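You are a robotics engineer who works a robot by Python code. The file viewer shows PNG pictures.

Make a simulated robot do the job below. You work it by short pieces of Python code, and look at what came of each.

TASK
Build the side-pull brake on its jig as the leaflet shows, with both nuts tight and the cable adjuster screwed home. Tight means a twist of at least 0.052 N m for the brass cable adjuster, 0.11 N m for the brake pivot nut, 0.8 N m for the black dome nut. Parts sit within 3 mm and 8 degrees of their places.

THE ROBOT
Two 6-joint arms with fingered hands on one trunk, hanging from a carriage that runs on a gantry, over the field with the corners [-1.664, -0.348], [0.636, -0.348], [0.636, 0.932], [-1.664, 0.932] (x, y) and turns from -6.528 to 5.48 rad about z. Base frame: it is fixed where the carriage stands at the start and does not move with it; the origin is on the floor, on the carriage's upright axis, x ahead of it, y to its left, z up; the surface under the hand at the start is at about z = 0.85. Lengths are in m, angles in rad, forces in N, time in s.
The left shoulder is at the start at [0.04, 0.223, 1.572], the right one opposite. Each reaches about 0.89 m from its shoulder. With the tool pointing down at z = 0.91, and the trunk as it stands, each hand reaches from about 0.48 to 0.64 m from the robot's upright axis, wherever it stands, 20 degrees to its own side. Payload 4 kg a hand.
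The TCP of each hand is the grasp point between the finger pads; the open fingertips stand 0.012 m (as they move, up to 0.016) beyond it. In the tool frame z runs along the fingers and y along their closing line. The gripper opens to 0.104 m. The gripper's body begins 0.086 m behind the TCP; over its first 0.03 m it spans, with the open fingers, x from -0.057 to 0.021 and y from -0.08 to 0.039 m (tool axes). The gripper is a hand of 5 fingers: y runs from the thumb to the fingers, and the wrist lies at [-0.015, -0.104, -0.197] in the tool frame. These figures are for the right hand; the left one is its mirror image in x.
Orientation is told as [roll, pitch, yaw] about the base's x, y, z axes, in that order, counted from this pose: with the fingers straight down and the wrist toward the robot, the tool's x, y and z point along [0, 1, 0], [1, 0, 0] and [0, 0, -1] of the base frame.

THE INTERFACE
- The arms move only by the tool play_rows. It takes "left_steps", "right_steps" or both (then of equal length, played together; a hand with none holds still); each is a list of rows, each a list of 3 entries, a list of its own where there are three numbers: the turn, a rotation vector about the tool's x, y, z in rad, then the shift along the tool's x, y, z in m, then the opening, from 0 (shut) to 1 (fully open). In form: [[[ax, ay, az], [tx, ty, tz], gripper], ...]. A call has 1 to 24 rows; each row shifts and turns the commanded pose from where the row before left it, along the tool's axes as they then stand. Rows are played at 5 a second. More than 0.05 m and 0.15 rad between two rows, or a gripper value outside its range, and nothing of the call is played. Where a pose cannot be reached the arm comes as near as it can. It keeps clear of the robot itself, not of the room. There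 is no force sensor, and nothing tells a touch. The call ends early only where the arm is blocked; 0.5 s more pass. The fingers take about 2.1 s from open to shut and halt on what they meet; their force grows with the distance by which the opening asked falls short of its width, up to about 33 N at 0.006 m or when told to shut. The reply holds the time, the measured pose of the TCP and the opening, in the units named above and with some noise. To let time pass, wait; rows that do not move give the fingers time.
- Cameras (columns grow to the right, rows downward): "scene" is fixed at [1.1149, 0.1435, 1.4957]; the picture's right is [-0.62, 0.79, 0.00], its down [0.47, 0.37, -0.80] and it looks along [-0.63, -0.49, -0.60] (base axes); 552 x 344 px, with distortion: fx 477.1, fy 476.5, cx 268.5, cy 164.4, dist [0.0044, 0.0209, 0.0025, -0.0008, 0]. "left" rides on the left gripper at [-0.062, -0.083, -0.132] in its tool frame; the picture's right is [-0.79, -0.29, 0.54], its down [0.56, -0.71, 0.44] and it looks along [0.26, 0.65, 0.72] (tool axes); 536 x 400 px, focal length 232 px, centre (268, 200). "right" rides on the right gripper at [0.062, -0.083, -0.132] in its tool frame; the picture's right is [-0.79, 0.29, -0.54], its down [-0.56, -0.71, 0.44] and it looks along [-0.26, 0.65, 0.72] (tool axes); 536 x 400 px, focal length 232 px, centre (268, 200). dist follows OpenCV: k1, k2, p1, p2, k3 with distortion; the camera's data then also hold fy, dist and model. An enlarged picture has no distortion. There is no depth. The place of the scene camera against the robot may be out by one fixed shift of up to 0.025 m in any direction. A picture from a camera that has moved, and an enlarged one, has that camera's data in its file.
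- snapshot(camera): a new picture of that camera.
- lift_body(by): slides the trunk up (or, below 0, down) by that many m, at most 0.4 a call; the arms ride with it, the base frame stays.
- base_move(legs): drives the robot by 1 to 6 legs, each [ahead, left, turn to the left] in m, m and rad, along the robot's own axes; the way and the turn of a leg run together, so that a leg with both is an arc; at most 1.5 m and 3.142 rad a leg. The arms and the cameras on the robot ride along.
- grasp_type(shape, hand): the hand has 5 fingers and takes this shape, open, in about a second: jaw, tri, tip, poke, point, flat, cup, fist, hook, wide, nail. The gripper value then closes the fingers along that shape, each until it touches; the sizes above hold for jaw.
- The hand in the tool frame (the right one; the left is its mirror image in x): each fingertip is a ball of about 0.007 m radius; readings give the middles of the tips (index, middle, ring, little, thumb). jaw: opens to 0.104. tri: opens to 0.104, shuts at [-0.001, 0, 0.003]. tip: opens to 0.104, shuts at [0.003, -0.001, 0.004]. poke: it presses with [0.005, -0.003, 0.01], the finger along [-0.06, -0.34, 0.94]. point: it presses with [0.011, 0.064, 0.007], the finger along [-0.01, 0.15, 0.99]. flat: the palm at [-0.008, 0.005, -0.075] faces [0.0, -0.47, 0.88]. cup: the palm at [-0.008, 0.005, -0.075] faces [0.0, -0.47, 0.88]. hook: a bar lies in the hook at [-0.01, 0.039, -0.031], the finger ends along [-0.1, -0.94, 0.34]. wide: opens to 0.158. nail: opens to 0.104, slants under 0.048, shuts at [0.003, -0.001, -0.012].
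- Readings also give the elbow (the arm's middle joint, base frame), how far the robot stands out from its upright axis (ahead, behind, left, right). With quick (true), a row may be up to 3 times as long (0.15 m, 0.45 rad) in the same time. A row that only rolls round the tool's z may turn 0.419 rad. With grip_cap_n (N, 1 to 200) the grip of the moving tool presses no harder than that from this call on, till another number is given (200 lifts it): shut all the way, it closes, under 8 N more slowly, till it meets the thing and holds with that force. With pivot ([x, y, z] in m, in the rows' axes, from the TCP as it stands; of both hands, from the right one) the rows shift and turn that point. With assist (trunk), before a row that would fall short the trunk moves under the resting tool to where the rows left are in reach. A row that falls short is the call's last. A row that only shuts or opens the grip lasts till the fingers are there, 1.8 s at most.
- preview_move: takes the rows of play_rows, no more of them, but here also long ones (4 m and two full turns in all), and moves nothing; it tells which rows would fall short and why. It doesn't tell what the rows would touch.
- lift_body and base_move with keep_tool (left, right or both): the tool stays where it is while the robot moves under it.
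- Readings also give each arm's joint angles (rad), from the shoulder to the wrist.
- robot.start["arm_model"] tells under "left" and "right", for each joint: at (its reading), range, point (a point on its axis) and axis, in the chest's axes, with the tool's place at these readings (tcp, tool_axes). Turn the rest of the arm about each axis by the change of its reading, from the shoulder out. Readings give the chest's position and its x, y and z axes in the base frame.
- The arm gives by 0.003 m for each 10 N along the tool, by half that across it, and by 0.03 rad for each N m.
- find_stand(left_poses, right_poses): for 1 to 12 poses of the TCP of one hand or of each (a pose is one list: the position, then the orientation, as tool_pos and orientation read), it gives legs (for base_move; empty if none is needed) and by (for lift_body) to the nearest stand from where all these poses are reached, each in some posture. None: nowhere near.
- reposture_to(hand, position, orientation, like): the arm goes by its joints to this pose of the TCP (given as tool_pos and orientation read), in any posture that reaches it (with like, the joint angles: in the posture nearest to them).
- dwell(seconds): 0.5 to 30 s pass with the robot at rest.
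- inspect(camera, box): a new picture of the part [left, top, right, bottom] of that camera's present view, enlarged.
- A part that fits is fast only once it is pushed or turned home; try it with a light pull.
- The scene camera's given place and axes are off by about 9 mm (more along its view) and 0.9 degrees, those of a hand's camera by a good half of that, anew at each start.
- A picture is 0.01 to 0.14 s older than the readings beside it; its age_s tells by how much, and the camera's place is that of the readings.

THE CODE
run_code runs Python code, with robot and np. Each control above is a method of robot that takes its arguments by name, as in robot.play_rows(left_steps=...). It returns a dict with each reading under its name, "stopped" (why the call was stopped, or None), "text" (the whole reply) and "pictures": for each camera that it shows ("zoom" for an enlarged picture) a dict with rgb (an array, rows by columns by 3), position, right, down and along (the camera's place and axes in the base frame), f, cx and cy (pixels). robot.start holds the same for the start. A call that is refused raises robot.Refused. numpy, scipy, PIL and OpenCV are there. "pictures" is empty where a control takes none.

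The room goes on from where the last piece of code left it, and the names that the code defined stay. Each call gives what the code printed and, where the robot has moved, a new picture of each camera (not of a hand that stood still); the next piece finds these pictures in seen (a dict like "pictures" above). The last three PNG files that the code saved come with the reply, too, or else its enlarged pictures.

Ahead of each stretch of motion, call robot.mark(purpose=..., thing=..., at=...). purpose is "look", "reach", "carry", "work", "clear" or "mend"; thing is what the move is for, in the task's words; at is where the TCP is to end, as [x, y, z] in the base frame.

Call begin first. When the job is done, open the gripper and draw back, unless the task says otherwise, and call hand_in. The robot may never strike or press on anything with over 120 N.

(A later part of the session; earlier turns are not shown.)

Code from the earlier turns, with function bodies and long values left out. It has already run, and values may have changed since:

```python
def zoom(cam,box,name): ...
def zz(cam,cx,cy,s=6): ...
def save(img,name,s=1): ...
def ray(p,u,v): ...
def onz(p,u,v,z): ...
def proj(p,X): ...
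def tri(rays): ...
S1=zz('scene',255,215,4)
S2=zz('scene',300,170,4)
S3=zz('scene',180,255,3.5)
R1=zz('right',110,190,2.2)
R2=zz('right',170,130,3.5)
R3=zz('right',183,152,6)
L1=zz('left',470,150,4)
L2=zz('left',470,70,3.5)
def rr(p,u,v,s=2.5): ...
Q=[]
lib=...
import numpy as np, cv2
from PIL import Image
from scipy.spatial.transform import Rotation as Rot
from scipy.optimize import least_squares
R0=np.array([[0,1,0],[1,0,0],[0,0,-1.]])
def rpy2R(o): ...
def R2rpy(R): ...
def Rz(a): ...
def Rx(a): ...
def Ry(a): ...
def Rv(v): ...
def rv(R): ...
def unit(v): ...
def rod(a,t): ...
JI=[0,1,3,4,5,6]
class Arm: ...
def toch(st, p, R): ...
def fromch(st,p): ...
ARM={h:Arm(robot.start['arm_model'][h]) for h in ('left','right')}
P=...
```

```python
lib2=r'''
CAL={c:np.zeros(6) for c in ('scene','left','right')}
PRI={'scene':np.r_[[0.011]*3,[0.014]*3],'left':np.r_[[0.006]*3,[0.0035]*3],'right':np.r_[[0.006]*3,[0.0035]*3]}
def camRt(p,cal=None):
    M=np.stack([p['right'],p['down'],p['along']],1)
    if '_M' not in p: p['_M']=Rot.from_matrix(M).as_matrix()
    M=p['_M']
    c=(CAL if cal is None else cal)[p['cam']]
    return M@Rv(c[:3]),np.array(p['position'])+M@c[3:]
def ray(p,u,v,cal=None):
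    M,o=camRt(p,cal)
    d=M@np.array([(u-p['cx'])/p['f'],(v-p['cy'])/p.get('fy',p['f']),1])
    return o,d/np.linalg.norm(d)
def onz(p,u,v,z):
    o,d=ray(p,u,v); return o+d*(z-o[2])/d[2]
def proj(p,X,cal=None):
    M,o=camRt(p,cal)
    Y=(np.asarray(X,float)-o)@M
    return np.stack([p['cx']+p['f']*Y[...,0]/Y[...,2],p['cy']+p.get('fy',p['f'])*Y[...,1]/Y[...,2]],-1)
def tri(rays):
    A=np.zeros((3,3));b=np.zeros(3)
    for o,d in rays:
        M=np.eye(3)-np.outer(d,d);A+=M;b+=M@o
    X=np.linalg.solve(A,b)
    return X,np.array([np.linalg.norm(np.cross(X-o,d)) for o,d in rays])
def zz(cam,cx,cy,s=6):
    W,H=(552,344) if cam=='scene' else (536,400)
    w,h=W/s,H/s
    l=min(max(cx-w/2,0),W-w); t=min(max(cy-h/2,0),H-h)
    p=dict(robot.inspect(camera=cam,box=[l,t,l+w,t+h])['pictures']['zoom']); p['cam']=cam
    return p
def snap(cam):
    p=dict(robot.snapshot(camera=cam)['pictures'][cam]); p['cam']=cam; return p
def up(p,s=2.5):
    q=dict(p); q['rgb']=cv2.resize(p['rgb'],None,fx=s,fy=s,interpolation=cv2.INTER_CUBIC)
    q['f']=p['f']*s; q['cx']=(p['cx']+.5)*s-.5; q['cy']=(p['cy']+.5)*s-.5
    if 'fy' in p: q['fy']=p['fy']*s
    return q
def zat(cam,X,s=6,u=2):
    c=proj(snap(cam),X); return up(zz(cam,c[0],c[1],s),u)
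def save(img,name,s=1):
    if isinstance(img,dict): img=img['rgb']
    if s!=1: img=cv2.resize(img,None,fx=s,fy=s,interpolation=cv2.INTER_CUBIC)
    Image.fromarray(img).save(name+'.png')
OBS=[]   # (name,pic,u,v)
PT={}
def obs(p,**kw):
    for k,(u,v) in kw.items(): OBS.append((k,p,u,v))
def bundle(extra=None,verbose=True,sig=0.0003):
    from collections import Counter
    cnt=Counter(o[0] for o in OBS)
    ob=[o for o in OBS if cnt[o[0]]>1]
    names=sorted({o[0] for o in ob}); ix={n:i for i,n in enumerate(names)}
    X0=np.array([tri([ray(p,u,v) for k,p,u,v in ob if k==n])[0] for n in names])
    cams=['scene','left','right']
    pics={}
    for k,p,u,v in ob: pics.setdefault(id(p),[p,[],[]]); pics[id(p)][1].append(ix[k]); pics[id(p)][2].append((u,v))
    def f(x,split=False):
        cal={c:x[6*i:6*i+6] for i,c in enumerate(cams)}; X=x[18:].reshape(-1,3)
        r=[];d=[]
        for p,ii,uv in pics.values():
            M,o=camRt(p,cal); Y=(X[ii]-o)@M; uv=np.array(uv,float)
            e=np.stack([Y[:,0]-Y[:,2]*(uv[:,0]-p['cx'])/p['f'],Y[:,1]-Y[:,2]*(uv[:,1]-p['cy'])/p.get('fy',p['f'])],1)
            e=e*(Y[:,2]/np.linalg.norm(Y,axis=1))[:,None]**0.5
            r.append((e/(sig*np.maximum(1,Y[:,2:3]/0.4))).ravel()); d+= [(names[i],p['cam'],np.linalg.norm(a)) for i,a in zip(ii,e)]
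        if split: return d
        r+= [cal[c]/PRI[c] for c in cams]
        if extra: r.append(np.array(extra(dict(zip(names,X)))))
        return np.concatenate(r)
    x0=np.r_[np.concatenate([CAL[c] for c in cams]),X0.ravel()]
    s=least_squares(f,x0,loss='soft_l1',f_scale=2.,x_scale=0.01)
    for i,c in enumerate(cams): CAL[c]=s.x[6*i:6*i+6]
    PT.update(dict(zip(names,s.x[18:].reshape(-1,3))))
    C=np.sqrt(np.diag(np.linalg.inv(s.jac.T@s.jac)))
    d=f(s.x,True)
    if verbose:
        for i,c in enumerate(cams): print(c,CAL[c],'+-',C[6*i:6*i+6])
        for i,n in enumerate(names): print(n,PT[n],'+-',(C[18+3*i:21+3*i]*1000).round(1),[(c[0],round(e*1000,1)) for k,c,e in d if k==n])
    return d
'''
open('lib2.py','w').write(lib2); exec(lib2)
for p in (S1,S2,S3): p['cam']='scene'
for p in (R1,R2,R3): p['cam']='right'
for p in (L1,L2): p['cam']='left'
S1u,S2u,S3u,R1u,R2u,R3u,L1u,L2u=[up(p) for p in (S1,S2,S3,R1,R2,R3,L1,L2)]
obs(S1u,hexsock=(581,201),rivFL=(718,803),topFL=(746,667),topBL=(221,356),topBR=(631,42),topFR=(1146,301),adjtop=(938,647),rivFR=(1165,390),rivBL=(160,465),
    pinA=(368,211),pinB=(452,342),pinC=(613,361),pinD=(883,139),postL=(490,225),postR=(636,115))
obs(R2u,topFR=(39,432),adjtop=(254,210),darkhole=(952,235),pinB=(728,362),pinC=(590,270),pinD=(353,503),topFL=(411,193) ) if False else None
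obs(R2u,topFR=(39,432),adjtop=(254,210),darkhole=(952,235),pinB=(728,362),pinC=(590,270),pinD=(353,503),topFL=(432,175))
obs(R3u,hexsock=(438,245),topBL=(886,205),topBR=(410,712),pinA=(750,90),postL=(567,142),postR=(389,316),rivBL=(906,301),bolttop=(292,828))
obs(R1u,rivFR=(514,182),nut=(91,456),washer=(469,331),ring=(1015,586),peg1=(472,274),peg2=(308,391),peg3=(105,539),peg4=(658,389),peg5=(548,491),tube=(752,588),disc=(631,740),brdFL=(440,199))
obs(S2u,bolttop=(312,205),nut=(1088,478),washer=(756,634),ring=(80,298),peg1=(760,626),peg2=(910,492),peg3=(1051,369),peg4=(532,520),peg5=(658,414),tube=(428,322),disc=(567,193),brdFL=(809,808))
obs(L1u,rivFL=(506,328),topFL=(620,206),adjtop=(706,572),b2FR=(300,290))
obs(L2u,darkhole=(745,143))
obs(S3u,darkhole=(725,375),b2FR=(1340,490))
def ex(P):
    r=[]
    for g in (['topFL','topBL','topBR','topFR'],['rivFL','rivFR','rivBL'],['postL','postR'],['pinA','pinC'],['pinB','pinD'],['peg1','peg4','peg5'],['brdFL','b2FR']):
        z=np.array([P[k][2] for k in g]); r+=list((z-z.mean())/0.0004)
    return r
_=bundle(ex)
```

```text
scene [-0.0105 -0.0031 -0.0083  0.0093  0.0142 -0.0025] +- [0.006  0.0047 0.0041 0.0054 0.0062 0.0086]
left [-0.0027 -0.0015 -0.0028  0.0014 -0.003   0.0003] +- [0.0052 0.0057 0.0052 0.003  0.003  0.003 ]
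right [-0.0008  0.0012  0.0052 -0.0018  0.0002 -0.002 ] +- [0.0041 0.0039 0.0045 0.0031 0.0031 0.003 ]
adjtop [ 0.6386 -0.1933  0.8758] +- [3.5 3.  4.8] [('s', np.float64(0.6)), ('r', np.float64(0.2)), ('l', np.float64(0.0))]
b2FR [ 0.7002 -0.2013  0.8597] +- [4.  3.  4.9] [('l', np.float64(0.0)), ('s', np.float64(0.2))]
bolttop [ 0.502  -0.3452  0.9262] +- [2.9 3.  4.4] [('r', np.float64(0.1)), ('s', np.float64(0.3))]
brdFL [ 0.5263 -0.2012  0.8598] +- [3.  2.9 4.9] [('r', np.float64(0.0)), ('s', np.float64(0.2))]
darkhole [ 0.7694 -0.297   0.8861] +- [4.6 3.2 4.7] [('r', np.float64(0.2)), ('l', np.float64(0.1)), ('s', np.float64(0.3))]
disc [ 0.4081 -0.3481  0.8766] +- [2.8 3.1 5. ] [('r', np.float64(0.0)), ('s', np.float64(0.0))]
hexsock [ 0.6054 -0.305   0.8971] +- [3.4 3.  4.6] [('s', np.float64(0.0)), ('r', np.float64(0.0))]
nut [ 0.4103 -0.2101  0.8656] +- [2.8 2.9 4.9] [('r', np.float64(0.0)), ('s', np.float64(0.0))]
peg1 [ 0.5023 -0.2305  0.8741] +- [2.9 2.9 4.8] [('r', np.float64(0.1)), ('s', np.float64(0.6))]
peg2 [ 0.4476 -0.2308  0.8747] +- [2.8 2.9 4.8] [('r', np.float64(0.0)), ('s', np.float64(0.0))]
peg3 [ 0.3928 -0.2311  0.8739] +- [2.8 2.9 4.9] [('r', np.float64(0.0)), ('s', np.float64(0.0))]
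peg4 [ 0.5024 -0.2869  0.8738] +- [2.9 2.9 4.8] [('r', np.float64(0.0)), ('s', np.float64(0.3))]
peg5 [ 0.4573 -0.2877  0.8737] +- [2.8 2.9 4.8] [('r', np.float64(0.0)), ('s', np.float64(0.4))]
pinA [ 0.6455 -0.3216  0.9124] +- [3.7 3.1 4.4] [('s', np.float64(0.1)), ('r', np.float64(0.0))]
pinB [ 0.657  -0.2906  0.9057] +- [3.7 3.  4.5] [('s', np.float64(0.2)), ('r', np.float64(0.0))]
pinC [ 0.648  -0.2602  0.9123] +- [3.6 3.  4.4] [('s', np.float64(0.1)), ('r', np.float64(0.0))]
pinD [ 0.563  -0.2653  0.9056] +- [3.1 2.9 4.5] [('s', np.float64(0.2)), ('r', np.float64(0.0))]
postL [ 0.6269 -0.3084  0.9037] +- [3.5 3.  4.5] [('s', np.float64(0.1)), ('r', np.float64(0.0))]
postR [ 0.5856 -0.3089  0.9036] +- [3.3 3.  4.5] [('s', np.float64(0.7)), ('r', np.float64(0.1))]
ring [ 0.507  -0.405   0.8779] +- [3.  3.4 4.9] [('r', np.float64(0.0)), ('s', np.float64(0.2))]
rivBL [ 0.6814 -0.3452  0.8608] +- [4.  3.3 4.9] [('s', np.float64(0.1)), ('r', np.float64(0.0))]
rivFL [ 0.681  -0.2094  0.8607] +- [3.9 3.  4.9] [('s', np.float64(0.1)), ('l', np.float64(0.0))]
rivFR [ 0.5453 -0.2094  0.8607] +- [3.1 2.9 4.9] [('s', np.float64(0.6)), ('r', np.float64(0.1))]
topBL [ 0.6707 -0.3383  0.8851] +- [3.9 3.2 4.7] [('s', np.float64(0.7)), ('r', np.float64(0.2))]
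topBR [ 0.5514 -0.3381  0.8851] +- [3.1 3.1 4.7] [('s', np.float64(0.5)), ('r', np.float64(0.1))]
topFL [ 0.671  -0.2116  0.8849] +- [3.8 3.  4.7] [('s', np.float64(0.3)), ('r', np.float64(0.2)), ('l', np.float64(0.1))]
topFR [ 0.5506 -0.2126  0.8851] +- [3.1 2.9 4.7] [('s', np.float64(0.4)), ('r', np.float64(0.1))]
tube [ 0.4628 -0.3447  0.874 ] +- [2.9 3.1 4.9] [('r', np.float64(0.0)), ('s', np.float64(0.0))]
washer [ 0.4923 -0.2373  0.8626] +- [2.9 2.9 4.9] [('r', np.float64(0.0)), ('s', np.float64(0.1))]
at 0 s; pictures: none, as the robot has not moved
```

```python
def cammount(h):
    s=-1 if h=='left' else 1
    pos=np.array([0.062*s,-0.083,-0.132])
    p=robot.start['pictures'][h]
    R=rpy2R(robot.start[h+'_orientation'])
    M=R.T@np.stack([p['right'],p['down'],p['along']],1)
    return R.T@(p['position']-np.array(robot.start[h+'_tool_pos'])),Rot.from_matrix(M).as_matrix()
MNT={h:cammount(h) for h in ARM}
print(MNT)
def fakepic(h,p,R):
    t,M=MNT[h]; M=R@M
    return dict(position=p+R@t,right=M[:,0],down=M[:,1],along=M[:,2],f=231.5,cx=268,cy=200,cam=h)
st0=(0,0,0,1.572)
q0=np.array(robot.start['left_joint angles'])[JI]
res=[]
for yaw in np.radians([0,-10,-20,-30,-40,-50]):
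  for pit in np.radians([0,-15,-30,-45,-60]):
    for rol in np.radians([0,-15,-30,-45]):
      R=rpy2R([rol,pit,yaw])
      for cy in (0.0,0.06):
        cam=np.array([0.60,cy,0.915]); p=cam-R@MNT['left'][0]
        fp=fakepic('left',p,R); uv=proj(fp,np.array([[0.57,-0.21,0.86],[0.655,-0.21,0.86],[0.61,-0.34,0.86]]))
        if uv[:,0].max()>525 or uv[:,1].min()<10 or uv[:,0].min()<280 or uv[:,1].max()>390: continue
        for zc in (1.572,1.42):
            q,e=ARM['left'].ik(*toch((0,0,0,zc),p,R),q0)
            if e<1e-3: res.append((np.abs(q-q0).sum(),np.degrees([rol,pit,yaw]),p,zc,uv.mean(0),ARM['left'].margin(q)))
res.sort(key=lambda a:a[0])
for a in res[:15]: print(a)
print(len(res))
```

```text
{'left': (array([-0.0599, -0.0833, -0.1315]), array([[-0.7893,  0.5579,  0.2564],
       [-0.2883, -0.7055,  0.6474],
       [ 0.5421,  0.4371,  0.7177]])), 'right': (array([ 0.0607, -0.0823, -0.1321]), array([[-0.7881, -0.5588, -0.2582],
       [ 0.2879, -0.7054,  0.6477],
       [-0.5441,  0.4361,  0.7168]]))}
0
at 0 s; pictures: none, as the robot has not moved
```

```python
import time
t0=time.time()
def lookposes(h,st,q0,cams):
  res=[]
  for yaw in np.radians(np.arange(-180,30,15)):
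   for pit in np.radians([0,-15,-30,-45,-60]):
    for rol in np.radians([30,15,0,-15,-30,-45]):
      R=rpy2R([rol,pit,yaw])
      for cam in cams:
        cam=np.array(cam); p=cam-R@MNT[h][0]
        fp=fakepic(h,p,R); T=np.array([[0.57,-0.21,0.86],[0.655,-0.21,0.86],[0.61,-0.34,0.86]])
        if ((T-cam)@fp['along']).min()<0.05: continue
        uv=proj(fp,T)
        if uv[:,0].max()>530 or uv[:,1].min()<5 or uv[:,0].min()<5 or uv[:,1].max()>390: continue
        u=uv[:,0] if h=='left' else 536-uv[:,0]
        if not np.all((u>320)|(uv[:,1]<125)): continue
        q,e=ARM[h].ik(*toch(st,p,R),q0,it=25)
        if e<1e-3: res.append((np.abs(q-q0).sum().round(2),np.degrees([rol,pit,yaw]),p,uv.mean(0).round(),ARM[h].margin(q).round(2)))
  res.sort(key=lambda a:a[0]); return res
for a in lookposes('left',(0,0,0,1.572),q0,[(0.60,0.04,0.915)])[:6]: print(a)
print()
for a in lookposes('left',(0,0,0,1.35),q0,[(0.60,0.04,0.915)])[:6]: print(a)
print()
for a in lookposes('left',(0.55,0.3,-np.pi/2,1.45),q0,[(0.61,0.0,0.91)])[:6]: print(a)
print(time.time()-t0)
```

```text
(np.float64(2.36), array([ 15., -15., -90.]), array([ 0.7019, -0.1093,  0.8238]), array([287.,  65.]), np.float64(0.13))
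(np.float64(2.58), array([  0., -15., -75.]), array([ 0.6975, -0.0951,  0.8045]), array([324.,  42.]), np.float64(0.28))
(np.float64(3.18), array([-30., -15., -60.]), array([ 0.6568, -0.1089,  0.7926]), array([341.,  97.]), np.float64(0.31))
(np.float64(3.23), array([-15., -15., -60.]), array([ 0.6893, -0.0897,  0.7939]), array([375.,  49.]), np.float64(0.27))
(np.float64(3.73), array([-45.,   0., -45.]), array([ 0.6331, -0.0947,  0.7747]), array([386.,  87.]), np.float64(0.28))
(np.float64(4.12), array([ 30., -30., -90.]), array([ 0.7276, -0.1141,  0.879 ]), array([372.,  68.]), np.float64(0.04))
0.8269186019897461
at 0 s; pictures: none, as the robot has not moved
```

```python
def Rd(yaw,pit=0,rol=0): return rpy2R(np.radians([rol,pit,yaw]))
def yawrange(h,st,p,qs,y0=-90,mg=0.05):
    q0,e=ARM[h].ik(*toch(st,p,Rd(y0)),qs)
    if e>1e-3 or ARM[h].margin(q0)<mg: return None
    out=[]
    for d in (-1,1):
        q=q0.copy();y=y0
        while abs(y-y0)<200:
            qn,e=ARM[h].ik(*toch(st,p,Rd(y+5*d)),q,it=15)
            if e>1e-3 or ARM[h].margin(qn)<mg or np.abs(qn-q).max()>0.5: break
            q=qn;y+=5*d
        out.append(y)
    return out,q0.round(2)
qR=np.array(robot.start['right_joint angles'])[JI]; qL=q0.copy()
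pj=np.array([0.606,-0.305,0.93])
for zc in (1.572,1.47,1.37,1.27):
  for bx in (0.636,0.55):
    for by in (0.10,0.17,0.24,0.31):
        st=(bx,by,-np.pi/2,zc)
        print(zc,bx,by,'R',yawrange('right',st,pj,qR,-70),'L',yawrange('left',st,pj,qL,-110))
```

```text
1.572 0.636 0.1 R None L None
1.572 0.636 0.17 R None L None
1.572 0.636 0.24 R None L None
1.572 0.636 0.31 R None L None
1.572 0.55 0.1 R None L None
1.572 0.55 0.17 R None L None
1.572 0.55 0.24 R None L None
1.572 0.55 0.31 R None L None
1.47 0.636 0.1 R None L None
1.47 0.636 0.17 R None L None
1.47 0.636 0.24 R None L None
1.47 0.636 0.31 R None L None
1.47 0.55 0.1 R None L None
1.47 0.55 0.17 R None L None
1.47 0.55 0.24 R None L None
1.47 0.55 0.31 R None L None
1.37 0.636 0.1 R None L None
1.37 0.636 0.17 R None L None
1.37 0.636 0.24 R None L None
1.37 0.636 0.31 R None L None
1.37 0.55 0.1 R None L None
1.37 0.55 0.17 R None L None
1.37 0.55 0.24 R None L None
1.37 0.55 0.31 R None L None
1.27 0.636 0.1 R None L None
1.27 0.636 0.17 R None L None
1.27 0.636 0.24 R None L None
1.27 0.636 0.31 R None L None
1.27 0.55 0.1 R None L None
1.27 0.55 0.17 R None L None
1.27 0.55 0.24 R None L None
1.27 0.55 0.31 R None L None
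at 0 s; pictures: none, as the robot has not moved
```

```python
st=(0.6,0.22,-np.pi/2,1.5)
for y in range(-180,30,15):
    s=ARM['right'].allik(*toch(st,pj,Rd(y)))
    print(y,[a.round(2) for a in s])
```

```text
-180 []
-165 []
-150 []
-135 []
-120 []
-105 []
-90 []
-75 []
-60 []
-45 [array([ 0.28, -0.18,  1.1 , -2.81,  0.93,  2.23])]
-30 [array([ 0.35, -0.37,  1.12,  0.2 , -1.12, -1.03]), array([ 0.36, -0.15,  0.97, -2.67,  1.02,  1.94])]
-15 [array([ 0.45, -0.33,  1.01,  0.31, -1.24, -1.27]), array([ 0.47, -0.13,  0.8 , -2.59,  1.12,  1.67])]
0 [array([ 0.57, -0.31,  0.82,  0.39, -1.32, -1.49]), array([ 0.6 , -0.12,  0.58, -2.55,  1.2 ,  1.41])]
15 [array([ 0.77, -0.29,  0.48,  0.45, -1.33, -1.75])]
at 0 s; pictures: none, as the robot has not moved
```

```python
def ranges(h,p,Rf,ys,mg=0.04,seeds=12):
    # contiguous branches in chest frame
    found=[]
    for y0 in ys:
        for q0 in ARM[h].allik(p,Rf(y0),n=seeds):
            if ARM[h].margin(q0)<mg: continue
            if any(y0 in b and np.abs(b[y0]-q0).max()<0.05 for b in found): continue
            b={y0:q0}
            for d in (-5,5):
                q=q0;y=y0
                while abs(y-y0)<250:
                    qn,e=ARM[h].ik(p,Rf(y+d),q,it=12)
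                    if e>1e-4 or ARM[h].margin(qn)<mg or np.abs(qn-q).max()>0.45: break
                    q=qn;y+=d;b[y]=q
            found.append(b)
    return found
t0=time.time()
for dz in (-0.60,-0.50,-0.40):
  for ah in (0.3,0.4,0.5):
    for lf in (-0.4,-0.3,-0.2,-0.1):
        f=ranges('right',np.array([ah,lf,dz]),lambda y:Rd(y),[0,45,90],seeds=6)
        print(dz,ah,lf,[(min(b),max(b),'q5=%.1f'%np.median([v[3] for v in b.values()])) for b in f if len(b)>4])
print(time.time()-t0)
```

```text
-0.6 0.3 -0.4 [(-150, 135, 'q5=0.1'), (5, 170, 'q5=-1.8')]
-0.6 0.3 -0.3 [(-145, 130, 'q5=-0.1'), (15, 155, 'q5=-2.0')]
-0.6 0.3 -0.2 [(-20, 125, 'q5=0.6')]
-0.6 0.3 -0.1 [(40, 135, 'q5=0.4')]
-0.6 0.4 -0.4 [(-175, 155, 'q5=0.1'), (0, 160, 'q5=-2.0')]
-0.6 0.4 -0.3 [(10, 160, 'q5=-2.2'), (-165, 145, 'q5=-0.1')]
-0.6 0.4 -0.2 [(-55, 150, 'q5=0.4')]
-0.6 0.4 -0.1 [(30, 185, 'q5=0.3')]
-0.6 0.5 -0.4 [(-125, 75, 'q5=-0.1'), (-5, 65, 'q5=-1.9')]
-0.6 0.5 -0.3 [(-130, 100, 'q5=-0.2'), (5, 95, 'q5=-2.1')]
-0.6 0.5 -0.2 [(-120, 115, 'q5=-0.2'), (10, 110, 'q5=-2.3')]
-0.6 0.5 -0.1 [(5, 115, 'q5=0.4'), (25, 110, 'q5=-2.5')]
-0.5 0.3 -0.4 [(-115, 125, 'q5=0.3'), (20, 135, 'q5=-1.5')]
-0.5 0.3 -0.3 [(-120, 115, 'q5=0.0'), (25, 130, 'q5=-1.9')]
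-0.5 0.3 -0.2 [(5, 100, 'q5=0.6')]
-0.5 0.3 -0.1 []
-0.5 0.4 -0.4 [(-25, 0, 'q5=-2.6'), (-120, 110, 'q5=0.3'), (15, 125, 'q5=-1.8')]
-0.5 0.4 -0.3 [(-120, 110, 'q5=0.0')]
-0.5 0.4 -0.2 [(-10, 100, 'q5=0.5')]
-0.5 0.4 -0.1 []
-0.5 0.5 -0.4 [(5, 115, 'q5=-2.0'), (-175, 125, 'q5=-0.0')]
-0.5 0.5 -0.3 [(-135, 115, 'q5=-0.1'), (10, 150, 'q5=-2.2')]
-0.5 0.5 -0.2 [(-40, 115, 'q5=0.4')]
-0.5 0.5 -0.1 [(30, 130, 'q5=0.4'), (30, 145, 'q5=-2.5')]
-0.4 0.3 -0.4 [(85, 130, 'q5=-1.5'), (85, 140, 'q5=-0.5')]
-0.4 0.3 -0.3 [(-10, 35, 'q5=-2.6'), (45, 120, 'q5=-1.6'), (30, 75, 'q5=2.7'), (50, 115, 'q5=-0.5')]
-0.4 0.3 -0.2 []
-0.4 0.3 -0.1 []
-0.4 0.4 -0.4 [(-45, 10, 'q5=-2.5'), (-95, 105, 'q5=0.5'), (20, 110, 'q5=-1.6')]
-0.4 0.4 -0.3 [(-100, 100, 'q5=0.1')]
-0.4 0.4 -0.2 [(5, 85, 'q5=0.5')]
-0.4 0.4 -0.1 []
-0.4 0.5 -0.4 [(-105, 95, 'q5=0.4'), (15, 105, 'q5=-1.9')]
-0.4 0.5 -0.3 [(-105, 90, 'q5=-0.0')]
-0.4 0.5 -0.2 [(-10, 85, 'q5=0.4')]
-0.4 0.5 -0.1 [(45, 85, 'q5=0.3')]
11.633910894393921
at 0 s; pictures: none, as the robot has not moved
```

```python
sc=snap('scene'); rc=snap('right')
# leaflet corners
a=zz('scene',200,30,6); 
print('BR',onz(S2u,222,90,0.853), onz(R1u,963,958,0.853),'BL',onz(S3u,52,268,0.853))
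print('TR',tri([ray(sc,199,14),ray(rc,374,286)]),'TL',tri([ray(sc,14,76),ray(rc,369,102)]))
print('table edge',onz(S1u,1015,868,0.851),onz(S1u,1380,470,0.851),onz(L1u,400,720,0.851))
def lookposes(h,st,cams,q0):
  res=[]
  for yaw in np.radians(np.arange(-180,30,15)):
   for pit in np.radians([0,-15,-30,-45,-60]):
    for rol in np.radians([45,30,15,0,-15,-30,-45]):
      R=rpy2R([rol,pit,yaw])
      for cam in cams:
        cam=np.array(cam); p=cam-R@MNT[h][0]
        fp=fakepic(h,p,R); T=np.array([[0.57,-0.21,0.86],[0.655,-0.21,0.86],[0.61,-0.34,0.86]])
        if ((T-cam)@fp['along']).min()<0.05: continue
        uv=proj(fp,T)
        if uv[:,0].max()>530 or uv[:,1].min()<5 or uv[:,0].min()<5 or uv[:,1].max()>390: continue
        u=uv[:,0] if h=='left' else 536-uv[:,0]
        if not np.all((u>320)|(uv[:,1]<125)): continue
        for qq in (q0,np.array([0.2,0,1.3,0,-0.8,1.5*(1 if h=='right' else -1)])):
          q,e=ARM[h].ik(*toch(st,p,R),qq,it=30)
          if e<1e-3 and ARM[h].margin(q)>0.03: res.append((np.abs(q-q0).sum().round(2),np.degrees([rol,pit,yaw]),p,uv.mean(0).round(),q.round(2))); break
  res.sort(key=lambda a:a[0]); return res
for st in [(0.22,0.12,0,1.48),(0.22,0.17,0,1.48),(0.25,0.22,0,1.48),(0.15,0.12,0.2,1.48)]:
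    print(st)
    for a in lookposes('right',st,[(0.61,0.0,0.905)],qR)[:3]: print('  ',a)
    for nm,p in dict(bolt=(0.606,-0.305,0.93),sp=(0.45,-0.405,0.875),silver=(0.70,-0.37,0.88),dark=(0.74,-0.28,0.885),nut=(0.41,-0.21,0.87)).items():
        f=ranges('right',toch(st,p,np.eye(3))[0],lambda y:Rd(y),[0,45],seeds=5)
        print('    ',nm,[(min(b),max(b)) for b in f if len(b)>4])
```

```text
BR [ 0.3979 -0.4572  0.853 ] [ 0.4054 -0.4547  0.853 ] BL [ 0.8174 -0.4533  0.853 ]
TR (array([ 0.4054, -0.6002,  1.1164]), array([0.0002, 0.0002])) TL (array([ 0.8218, -0.5986,  1.1221]), array([0.0084, 0.0084]))
table edge [ 0.6534 -0.1652  0.851 ] [ 0.5295 -0.1703  0.851 ] [ 0.6535 -0.1763  0.851 ]
(0.22, 0.12, 0, 1.48)
   (np.float64(6.24), array([-15.,   0., -75.]), array([ 0.5416, -0.1035,  0.7931]), array([349.,  72.]), array([-0.02, -0.29,  0.97, -1.04, -1.27,  1.73]))
   (np.float64(6.29), array([  0.,   0., -75.]), array([ 0.5726, -0.0952,  0.7729]), array([373.,  70.]), array([-0.04, -0.26,  0.93, -1.11, -1.03,  1.96]))
   (np.float64(6.37), array([-30.,   0., -75.]), array([ 0.5167, -0.1102,  0.8209]), array([327.,  66.]), array([ 0.03, -0.3 ,  0.96, -1.03, -1.52,  1.55]))
     bolt [(5, 150)]
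     sp [(-10, 210)]
     silver [(-10, 45)]
     dark [(-115, 65), (-5, 60)]
     nut [(15, 175)]
(0.22, 0.17, 0, 1.48)
   (np.float64(5.91), array([-15.,   0., -75.]), array([ 0.5416, -0.1035,  0.7931]), array([349.,  72.]), array([-0.03, -0.2 ,  1.03, -0.95, -1.26,  1.66]))
   (np.float64(5.93), array([  0.,   0., -75.]), array([ 0.5726, -0.0952,  0.7729]), array([373.,  70.]), array([-0.06, -0.18,  0.99, -1.01, -1.  ,  1.89]))
   (np.float64(6.05), array([-30.,   0., -75.]), array([ 0.5167, -0.1102,  0.8209]), array([327.,  66.]), array([ 0.02, -0.21,  1.02, -0.95, -1.5 ,  1.48]))
     bolt [(0, 170)]
     sp [(-185, 145), (-15, 220)]
     silver []
     dark [(-10, 45)]
     nut []
(0.25, 0.22, 0, 1.48)
   (np.float64(5.44), array([-15.,   0., -75.]), array([ 0.5416, -0.1035,  0.7931]), array([349.,  72.]), array([-0.12, -0.11,  1.15, -0.86, -1.23,  1.6 ]))
   (np.float64(5.45), array([  0.,   0., -75.]), array([ 0.5726, -0.0952,  0.7729]), array([373.,  70.]), array([-0.15, -0.09,  1.1 , -0.91, -0.97,  1.83]))
   (np.float64(5.58), array([-30.,   0., -75.]), array([ 0.5167, -0.1102,  0.8209]), array([327.,  66.]), array([-0.08, -0.12,  1.14, -0.88, -1.47,  1.42]))
     bolt []
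     sp [(-20, 55)]
     silver []
     dark []
     nut [(0, 205)]
(0.15, 0.12, 0.2, 1.48)
   (np.float64(6.17), array([-15.,   0., -75.]), array([ 0.5416, -0.1035,  0.7931]), array([349.,  72.]), array([ 0.09, -0.14,  0.92, -0.82, -1.36,  1.78]))
   (np.float64(6.24), array([  0.,   0., -75.]), array([ 0.5726, -0.0952,  0.7729]), array([373.,  70.]), array([ 0.06, -0.13,  0.88, -0.9 , -1.11,  2.01]))
   (np.float64(6.29), array([-30.,   0., -75.]), array([ 0.5167, -0.1102,  0.8209]), array([327.,  66.]), array([ 0.14, -0.15,  0.9 , -0.79, -1.6 ,  1.6 ]))
     bolt [(-5, 175)]
     sp [(-10, 235)]
     silver []
     dark []
     nut [(10, 190)]
at 0 s; pictures: 051_zoom.png
```

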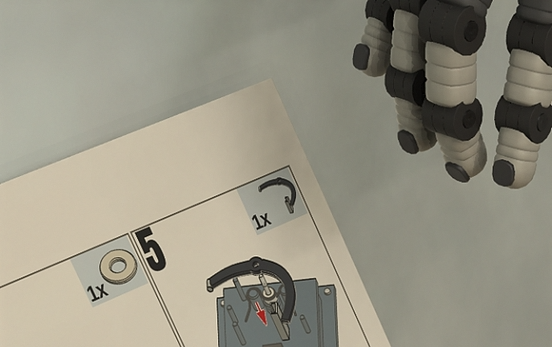

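```python
def seeds(h):
    s=1 if h=='right' else -1
    return [np.array([a,b,1.2,c*s,d,e*s]) for a,b in ((0,0.3),) for c,d,e in ((0,-0.8,0),(0,-0.8,1.5),(0,-0.8,-1.5),(1,-0.8,0),(-1,-0.8,1.5),(-2.2,0.8,1.5),(2.2,0.8,-1.5))]
def sols(h,p,R):
    out=[]
    for s in seeds(h):
        q,e=ARM[h].ik(p,R,s,it=40)
        if e<1e-4 and not any(np.abs(q-o).max()<0.02 for o in out): out.append(q)
    return out
def ranges(h,p,Rf,ys,mg=0.04):
    found=[]
    for y0 in ys:
        for q0 in sols(h,p,Rf(y0)):
            if ARM[h].margin(q0)<mg or q0[4]>0: continue
            if any(y0 in b and np.abs(b[y0]-q0).max()<0.05 for b in found): continue
            b={y0:q0}
            for d in (-5,5):
                q=q0;y=y0
                while abs(y-y0)<250:
                    qn,e=ARM[h].ik(p,Rf(y+d),q,it=12)
                    if e>1e-4 or ARM[h].margin(qn)<mg or np.abs(qn-q).max()>0.45: break
                    q=qn;y+=d;b[y]=q
            found.append(b)
    return found
TG=dict(bolt=(0.606,-0.305,0.93),sp=(0.45,-0.405,0.875),silver=(0.70,-0.37,0.88),dark=(0.74,-0.28,0.885),nut=(0.41,-0.21,0.87),adj=(0.638,-0.193,0.87))
for st in [(0.22,0.12,0,1.48),(0.22,0.12,0,1.44),(0.27,0.12,0,1.46),(0.30,0.15,0,1.46),(0.30,0.18,-0.2,1.46),(0.2,0.05,0,1.46)]:
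    print(st,len(lookposes('right',st,[(0.61,0.0,0.905)],qR)),{nm:[(min(b),max(b)) for b in ranges('right',toch(st,p,np.eye(3))[0],lambda y:Rd(y),[0,-45,45]) if len(b)>4] for nm,p in TG.items()})
```

```text
(0.22, 0.12, 0, 1.48) 22 {'bolt': [(-140, 120)], 'sp': [(-175, 155)], 'silver': [(-125, 50)], 'dark': [(-115, 65)], 'nut': [(-155, 145)], 'adj': [(-165, 165)]}
(0.22, 0.12, 0, 1.44) 25 {'bolt': [(-125, 115)], 'sp': [(-155, 15), (25, 150)], 'silver': [(-140, 70)], 'dark': [(-130, 80)], 'nut': [(-140, 135)], 'adj': [(-150, 125)]}
(0.27, 0.12, 0, 1.46) 25 {'bolt': [(-125, 120)], 'sp': [(-165, -20), (15, 165)], 'silver': [(-160, 85)], 'dark': [(-160, 105)], 'nut': [(-150, 145)], 'adj': [(-150, 130)]}
(0.3, 0.15, 0, 1.46) 29 {'bolt': [(-125, 125)], 'sp': [(-165, -25), (30, 165)], 'silver': [(-170, 85)], 'dark': [(-180, 115)], 'nut': [(-155, 155)], 'adj': [(-145, 130)]}
(0.3, 0.18, -0.2, 1.46) 33 {'bolt': [(-130, 115)], 'sp': [(-180, 150)], 'silver': [(-125, 60)], 'dark': [(-125, 85)], 'nut': [(-145, 145)], 'adj': [(-160, 135)]}
(0.2, 0.05, 0, 1.46) 3 {'bolt': [(-130, 115)], 'sp': [(-145, 145)], 'silver': [(-130, 75)], 'dark': [(-115, 80)], 'nut': [(-75, 130)], 'adj': [(-160, 170)]}
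at 0 s; pictures: none, as the robot has not moved
```

```python
lc=snap('left')
print(tri([ray(lc,252,211),ray(rc,66,27)]))
for st in [(0.28,0.15,-0.15,1.47),(0.30,0.18,-0.3,1.46),(0.27,0.12,0,1.46),(0.27,0.12,-0.2,1.44),(0.35,0.2,-0.45,1.44)]:
    print(st)
    for cam in [(0.62,0.04,0.915),(0.64,0.10,0.925),(0.68,0.04,0.915)]:
        for a in lookposes('left',st,[cam],qL)[:2]: print('  ',cam,a)
```

```text
(array([0.858 , 0.1038, 0.7386]), array([0.0051, 0.0051]))
(0.28, 0.15, -0.15, 1.47)
   (0.62, 0.04, 0.915) (np.float64(3.32), array([  45.,  -60., -120.]), array([ 0.6945, -0.1017,  0.9618]), array([461., 222.]), array([ 0.36, -0.29,  0.67,  1.74, -1.27, -2.59]))
   (0.62, 0.04, 0.915) (np.float64(3.32), array([ 15., -60., -90.]), array([ 0.7119, -0.0982,  0.9314]), array([450., 205.]), array([ 0.47, -0.27,  0.42,  1.82, -1.15, -2.51]))
   (0.64, 0.1, 0.925) (np.float64(3.71), array([  0., -60., -75.]), array([ 0.7381, -0.0347,  0.9314]), array([473., 199.]), array([ 0.33, -0.18,  0.75,  1.77, -1.15, -2.17]))
   (0.64, 0.1, 0.925) (np.float64(3.86), array([  45.,  -60., -135.]), array([ 0.6752, -0.0562,  0.9718]), array([416., 268.]), array([ 0.39, -0.22,  0.72,  1.63, -1.53, -2.42]))
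   (0.68, 0.04, 0.915) (np.float64(3.5), array([  45.,  -30., -120.]), array([ 0.7485, -0.1121,  0.9128]), array([359., 102.]), array([ 0.46, -0.36,  0.65,  1.25, -0.99, -2.61]))
(0.3, 0.18, -0.3, 1.46)
   (0.62, 0.04, 0.915) (np.float64(3.59), array([-30., -45., -45.]), array([ 0.7238, -0.0834,  0.8722]), array([460., 194.]), array([ 0.27, -0.24,  0.73,  1.8 , -0.81, -1.92]))
   (0.62, 0.04, 0.915) (np.float64(3.6), array([  0., -60., -75.]), array([ 0.7181, -0.0947,  0.9214]), array([458., 209.]), array([ 0.23, -0.25,  0.86,  1.81, -0.99, -2.23]))
   (0.64, 0.1, 0.925) (np.float64(3.89), array([-45., -60., -45.]), array([ 0.7165, -0.0481,  0.9295]), array([430., 284.]), array([ 0.45, -0.12,  0.41,  2.03, -1.3 , -2.07]))
   (0.64, 0.1, 0.925) (np.float64(3.91), array([-30., -60., -60.]), array([ 0.7111, -0.0509,  0.9252]), array([415., 258.]), array([ 0.32, -0.14,  0.71,  1.86, -1.22, -1.97]))
   (0.68, 0.04, 0.915) (np.float64(3.5), array([ 15., -45., -90.]), array([ 0.7719, -0.0978,  0.895 ]), array([447., 105.]), array([ 0.4 , -0.26,  0.73,  1.51, -0.87, -2.2 ]))
   (0.68, 0.04, 0.915) (np.float64(3.51), array([  45.,  -45., -135.]), array([ 0.7087, -0.1227,  0.9381]), array([387., 195.]), array([ 0.47, -0.28,  0.66,  1.47, -1.26, -2.54]))
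(0.27, 0.12, 0, 1.46)
   (0.62, 0.04, 0.915) (np.float64(3.53), array([  45.,  -60., -120.]), array([ 0.6945, -0.1017,  0.9618]), array([461., 222.]), array([ 0.49, -0.33,  0.44,  1.68, -1.34, -2.64]))
   (0.64, 0.1, 0.925) (np.float64(3.71), array([ 15., -60., -90.]), array([ 0.7319, -0.0382,  0.9414]), array([463., 194.]), array([ 0.41, -0.25,  0.68,  1.64, -1.26, -2.24]))
   (0.64, 0.1, 0.925) (np.float64(3.73), array([  0., -60., -75.]), array([ 0.7381, -0.0347,  0.9314]), array([473., 199.]), array([ 0.48, -0.23,  0.51,  1.72, -1.23, -2.23]))
(0.27, 0.12, -0.2, 1.44)
   (0.62, 0.04, 0.915) (np.float64(3.92), array([-30., -60., -60.]), array([ 0.6911, -0.1109,  0.9152]), array([401., 264.]), array([ 0.52, -0.2 ,  0.38,  1.84, -1.27, -2.09]))
   (0.62, 0.04, 0.915) (np.float64(3.94), array([-15., -60., -75.]), array([ 0.6857, -0.1133,  0.9159]), array([390., 250.]), array([ 0.39, -0.22,  0.68,  1.68, -1.25, -2.01]))
   (0.64, 0.1, 0.925) (np.float64(4.1), array([-45., -60., -45.]), array([ 0.7165, -0.0481,  0.9295]), array([430., 284.]), array([ 0.39, -0.1 ,  0.64,  1.92, -1.32, -1.85]))
   (0.64, 0.1, 0.925) (np.float64(4.3), array([-30., -60., -60.]), array([ 0.7111, -0.0509,  0.9252]), array([415., 258.]), array([ 0.34, -0.11,  0.79,  1.79, -1.3 , -1.83]))
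   (0.68, 0.04, 0.915) (np.float64(3.82), array([  30.,  -45., -120.]), array([ 0.7227, -0.1212,  0.9146]), array([376., 175.]), array([ 0.5 , -0.26,  0.68,  1.38, -1.27, -2.29]))
   (0.68, 0.04, 0.915) (np.float64(3.87), array([  45.,  -45., -135.]), array([ 0.7087, -0.1227,  0.9381]), array([387., 195.]), array([ 0.46, -0.26,  0.77,  1.42, -1.38, -2.43]))
(0.35, 0.2, -0.45, 1.44)
   (0.62, 0.04, 0.915) (np.float64(3.96), array([-45., -60., -45.]), array([ 0.6965, -0.1081,  0.9195]), array([414., 287.]), array([ 0.14, -0.22,  0.91,  1.98, -1.08, -1.97]))
   (0.62, 0.04, 0.915) (np.float64(4.24), array([-30., -60., -60.]), array([ 0.6911, -0.1109,  0.9152]), array([401., 264.]), array([ 0.11, -0.24,  1.02,  1.82, -1.05, -1.94]))
   (0.64, 0.1, 0.925) (np.float64(4.56), array([-45., -60., -45.]), array([ 0.7165, -0.0481,  0.9295]), array([430., 284.]), array([ 0.03, -0.12,  1.14,  1.98, -1.09, -1.81]))
   (0.64, 0.1, 0.925) (np.float64(4.74), array([  45.,  -60., -120.]), array([ 0.7145, -0.0417,  0.9718]), array([470., 208.]), array([-0.12, -0.17,  1.5 ,  1.78, -1.09, -2.29]))
   (0.68, 0.04, 0.915) (np.float64(3.94), array([-15., -60., -75.]), array([ 0.7457, -0.1133,  0.9159]), array([452., 227.]), array([ 0.28, -0.19,  0.87,  1.8 , -1.07, -2.01]))
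   (0.68, 0.04, 0.915) (np.float64(3.96), array([-15., -60., -90.]), array([ 0.7038, -0.1251,  0.9159]), array([374., 254.]), array([ 0.44, -0.21,  0.6 ,  1.7 , -1.27, -2.04]))
at 0 s; pictures: none, as the robot has not moved
```

```python
lib3=r'''
CMD={}; GR={'left':1.0,'right':1.0}; LAST={}
def upd(r):
    LAST.update({k:v for k,v in r.items() if k!='pictures'})
    if r.get('stopped'): print('STOPPED:',r['stopped'])
    return r
def meas(h): return np.array(LAST[h+'_tool_pos']),rpy2R(LAST[h+'_orientation'])
def sync(*hs):
    for h in hs or ('left','right'): CMD[h]=meas(h)
def stand():
    c=LAST['chest position']; a=LAST['chest axes'][0]
    return (c[0],c[1],np.arctan2(a[1],a[0]),c[2])
def qnow(h): return np.array(LAST[h+'_joint angles'])[JI]
def rep(h='right'):
    p,R=meas(h)
    print(h,'t=%.1f'%LAST['time_s'],'pos',p,'rpy',np.degrees(R2rpy(R)).round(1),'w',LAST[h+'_width'],'err mm',((p-CMD[h][0])*1000).round(1),'deg',np.degrees(rv(R@CMD[h][1].T)).round(2),'q',qnow(h).round(2),'zc',LAST['chest position'][2])
def dense(p0,R0_,g0,wps,blend=0.35):
    # wps: list of (p,R,g); None keeps the value. Corner-rounded path, densely sampled
    P=[np.array(p0,float)];Rs=[R0_];G=[g0]
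    for w in wps:
        w=list(w)+[None]*(3-len(w))
        P.append(P[-1] if w[0] is None else np.array(w[0],float)); Rs.append(Rs[-1] if w[1] is None else w[1]); G.append(G[-1] if w[2] is None else w[2])
    def seg(i,t): return P[i]+(P[i+1]-P[i])*t, Rs[i]@Rv(rv(Rs[i].T@Rs[i+1])*t), G[i]+(G[i+1]-G[i])*t
    def mix(a,b,t): return a[0]+(b[0]-a[0])*t, a[1]@Rv(rv(a[1].T@b[1])*t), a[2]+(b[2]-a[2])*t
    n=len(P)-1; L=[max(np.linalg.norm(P[i+1]-P[i]),0.33*np.linalg.norm(rv(Rs[i].T@Rs[i+1])),1e-6) for i in range(n)]
    b=[0]+[blend*min(L[i],L[i+1]) for i in range(n-1)]+[0]
    out=[]
    for i in range(n):
        t0=b[i]/L[i]; t1=1-b[i+1]/L[i]
        out+=[seg(i,t) for t in np.linspace(t0,t1,25)]
        if i<n-1 and b[i+1]>0:
            A=seg(i,t1);B=seg(i,1);C=seg(i+1,b[i+1]/L[i+1])
            out+=[mix(mix(A,B,t),mix(B,C,t),t) for t in np.linspace(0,1,14)[1:-1]]
    return out
def path(h,wps,v=0.04,w=0.135,n=None,blend=0.35,ease=True,start=None):
    p0,R0_,g0=start or (CMD[h][0],CMD[h][1],GR[h])
    D=dense(p0,R0_,g0,wps,blend)
    s=np.r_[0,np.cumsum([max(np.linalg.norm(b[0]-a[0])/v,np.linalg.norm(rv(a[1].T@b[1]))/w,abs(b[2]-a[2])/0.25,1e-9) for a,b in zip(D,D[1:])])]
    T=s[-1]
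    def prof(n):
        u=np.ones(n)
        if ease and n>=3: u[0]=0.5;u[-1]=0.4
        if ease and n>=6: u[-2]=0.75;u[-1]=0.3
        return u
    if n is None:
        n=1
        while prof(n).sum()<T-1e-6: n+=1
    u=np.cumsum(prof(n)); u=u/u[-1]*T
    out=[]
    for x in u:
        i=min(max(np.searchsorted(s,x)-1,0),len(D)-2); t=np.clip((x-s[i])/(s[i+1]-s[i]),0,1); a,b=D[i],D[i+1]
        out.append((a[0]+(b[0]-a[0])*t,a[1]@Rv(rv(a[1].T@b[1])*t),a[2]+(b[2]-a[2])*t))
    return out
def torows(h,ps,start=None):
    p,R=start or CMD[h]; rows=[]
    for q,S,g in ps:
        rows.append([rv(R.T@S).tolist(),(R.T@(q-p)).tolist(),float(np.clip(g,0,1))]); p,R=q,S
    return rows
def chk(h,ps,st=None,q=None,verbose=True):
    st=st or stand(); q=qnow(h) if q is None else q; m=9;em=0;dq=0;w5=9;Q=[]
    for p,R,g in ps:
        qn,e=ARM[h].ik(*toch(st,p,R),q,it=40); dq=max(dq,np.abs(qn-q).max()); q=qn; m=min(m,ARM[h].margin(q)); em=max(em,e); w5=min(w5,abs(q[4])); Q.append(q)
    if verbose: print(h,'rows',len(ps),'maxerr %.4f margin %.2f maxdq %.2f min|q6| %.2f'%(em,m,dq,w5),'qend',q.round(2))
    return em,m,dq,q,np.array(Q)
def play(right=None,left=None,**kw):
    ps={h:list(x) for h,x in (('right',right),('left',left)) if x}
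    n=max(len(x) for x in ps.values())
    for x in ps.values(): x+=[x[-1]]*(n-len(x))
    k=int(np.ceil(n/24)); m=int(np.ceil(n/k))
    for i in range(0,n,m):
        r=upd(robot.play_rows(**{h+'_steps':torows(h,x[i:i+m]) for h,x in ps.items()},**kw))
        for h,x in ps.items():
            e=x[i:i+m][-1]; CMD[h]=(e[0],e[1]); GR[h]=e[2]
        if r.get('stopped'):
            print(r['text']); break
    for h in ps: rep(h)
    return r
def go(wps,h='right',v=0.04,w=0.135,n=None,blend=0.35,hold=0,**kw):
    ps=path(h,wps,v,w,n,blend); ps+=[ps[-1]]*hold
    e,m,dq,q,Q=chk(h,ps,verbose=False)
    if e>0.002: chk(h,ps); raise RuntimeError('unreachable')
    return play(**{h:ps},**kw)
def grip(g,h='right',rows=1,**kw):
    return play(**{h:[(CMD[h][0],CMD[h][1],g)]*rows},**kw)
def mark(purpose,thing,at): robot.mark(purpose=purpose,thing=thing,at=[float(x) for x in at])
'''
open('lib3.py','w').write(lib3); exec(lib3)
upd(robot.start); sync()
mark('reach','side-pull brake pivot bolt',[0.577,-0.373,1.03])
r=upd(robot.base_move(legs=[[0.268,0.171,-0.15]])); print(r['text'])
r=upd(robot.lift_body(by=-0.10)); print(r['text']); sync()
```

```text
time_s: 2.4
left_tool_pos: [0.8869, 0.0444, 0.9806]
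left_orientation: [0.0, 0.0, -0.149]
left_width: 0.1036
left_shape: jaw
left_fingertips: [[-0.0117, 0.058, 0.003], [0.0101, 0.0591, 0.0043], [0.0305, 0.059, -0.0006], [0.0546, 0.0548, -0.0179], [-0.0002, -0.0588, 0.002]]
left_joint angles: [0.562, -0.278, 0.0, 0.695, 2.681, 0.66, -2.793]
left_elbow: [0.5457, 0.2384, 1.3073]
right_tool_pos: [0.5844, -0.3757, 1.1286]
right_orientation: [-0.001, 0.001, -0.148]
right_width: 0.1036
right_shape: jaw
right_fingertips: [[0.0111, 0.0585, 0.0032], [-0.0095, 0.0587, 0.0041], [-0.0318, 0.0595, 0.0001], [-0.0553, 0.0551, -0.0182], [0.0, -0.0585, 0.0021]]
right_joint angles: [-0.721, 1.22, 0.0, 2.007, 0.38, -0.541, 0.881]
right_elbow: [0.1913, -0.3885, 1.4626]
trunk travel left (down, up): [-0.745, 0.055]
robot x, y, heading: [0.2867, 0.1491, -0.147]
stands out: [0.684, 0.094, 0.292, 0.622]
chest position: [0.2868, 0.1479, 1.5717]
chest axes: [[0.9891, -0.1474, 0.0001], [0.1474, 0.9891, 0.0], [-0.0001, 0.0, 1.0]]
time_s: 4.1
left_tool_pos: [0.8868, 0.0443, 0.8802]
left_orientation: [0.0, 0.0, -0.149]
left_width: 0.1036
left_shape: jaw
left_fingertips: [[-0.0117, 0.058, 0.003], [0.0101, 0.0591, 0.0043], [0.0305, 0.059, -0.0006], [0.0546, 0.0548, -0.0179], [-0.0002, -0.0588, 0.002]]
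left_joint angles: [0.56, -0.276, 0.0, 0.695, 2.683, 0.658, -2.793]
left_elbow: [0.5469, 0.2394, 1.2076]
right_tool_pos: [0.5844, -0.3746, 1.0286]
right_orientation: [-0.002, 0.001, -0.148]
right_width: 0.1036
right_shape: jaw
right_fingertips: [[0.0111, 0.0585, 0.0032], [-0.0095, 0.0587, 0.0041], [-0.0318, 0.0595, 0.0001], [-0.0553, 0.0551, -0.0182], [0.0, -0.0585, 0.0021]]
right_joint angles: [-0.723, 1.222, 0.0, 2.009, 0.375, -0.541, 0.888]
right_elbow: [0.1919, -0.3917, 1.3658]
trunk travel left (down, up): [-0.645, 0.155]
robot x, y, heading: [0.2872, 0.1493, -0.147]
stands out: [0.684, 0.094, 0.292, 0.622]
chest position: [0.2882, 0.1495, 1.4721]
chest axes: [[0.9891, -0.1475, 0.0001], [0.1475, 0.9891, 0.0002], [-0.0001, -0.0002, 1.0]]
at 4 s; pictures: scene, right, left
```

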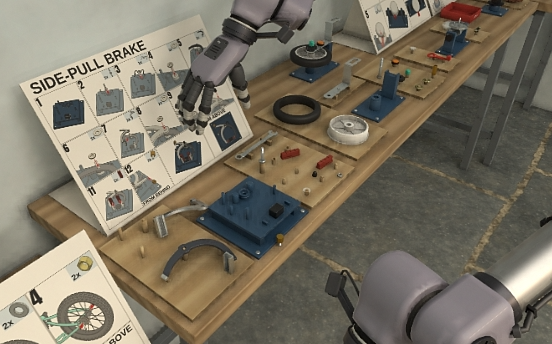

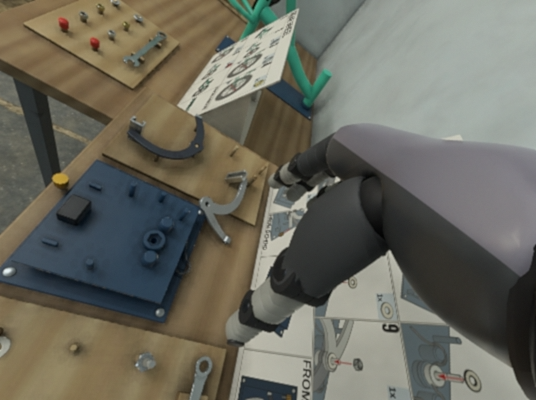

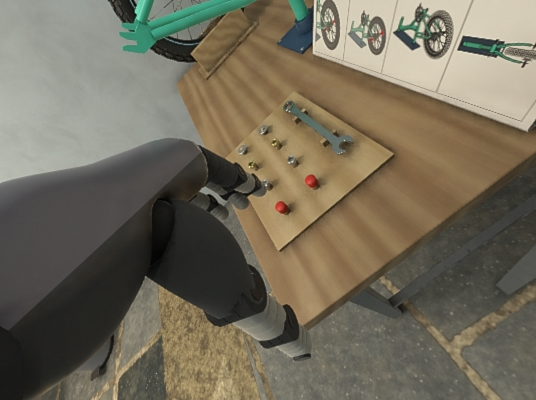

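```python
Ra=up(zz('right',90,235,2.6),2.5); Rb=up(zz('right',205,205,4),2.5); Rc=up(zz('right',130,355,2.6),2.5); Rdk=up(zz('right',165,140,4),2.5)
save(Ra,'a');save(Rb,'b');save(Rc,'c')
st=stand(); q0=qnow('left')
for a in lookposes('left',st,[(0.625,0.05,0.915)],q0)[:8]: print(a)
```

```text
(np.float64(3.37), array([  30.,  -60., -105.]), array([ 0.709 , -0.0909,  0.9452]), array([452., 205.]), array([ 0.34, -0.28,  0.69,  1.72, -1.2 , -2.47]))
(np.float64(3.39), array([ 15., -60., -90.]), array([ 0.7169, -0.0882,  0.9314]), array([452., 201.]), array([ 0.38, -0.26,  0.59,  1.76, -1.15, -2.42]))
(np.float64(3.41), array([  45.,  -60., -120.]), array([ 0.6995, -0.0917,  0.9618]), array([462., 217.]), array([ 0.32, -0.28,  0.73,  1.73, -1.28, -2.56]))
(np.float64(3.58), array([-15., -45., -60.]), array([ 0.7255, -0.0764,  0.8731]), array([437., 161.]), array([ 0.46, -0.26,  0.41,  1.7 , -0.9 , -2.14]))
(np.float64(3.76), array([  0., -45., -75.]), array([ 0.7222, -0.0812,  0.8809]), array([412., 147.]), array([ 0.34, -0.31,  0.7 ,  1.46, -0.92, -2.09]))
(np.float64(3.98), array([  30.,  -45., -120.]), array([ 0.6677, -0.1112,  0.9146]), array([346., 214.]), array([ 0.37, -0.36,  0.7 ,  1.29, -1.24, -2.39]))
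(np.float64(4.01), array([  45.,  -45., -105.]), array([ 0.7312, -0.0765,  0.9381]), array([442., 106.]), array([ 0.12, -0.35,  1.09,  1.48, -0.97, -2.52]))
(np.float64(4.02), array([ 15., -45., -90.]), array([ 0.7169, -0.0878,  0.895 ]), array([394., 148.]), array([ 0.28, -0.33,  0.83,  1.37, -0.97, -2.19]))
at 4 s; pictures: a.png, b.png, c.png
```

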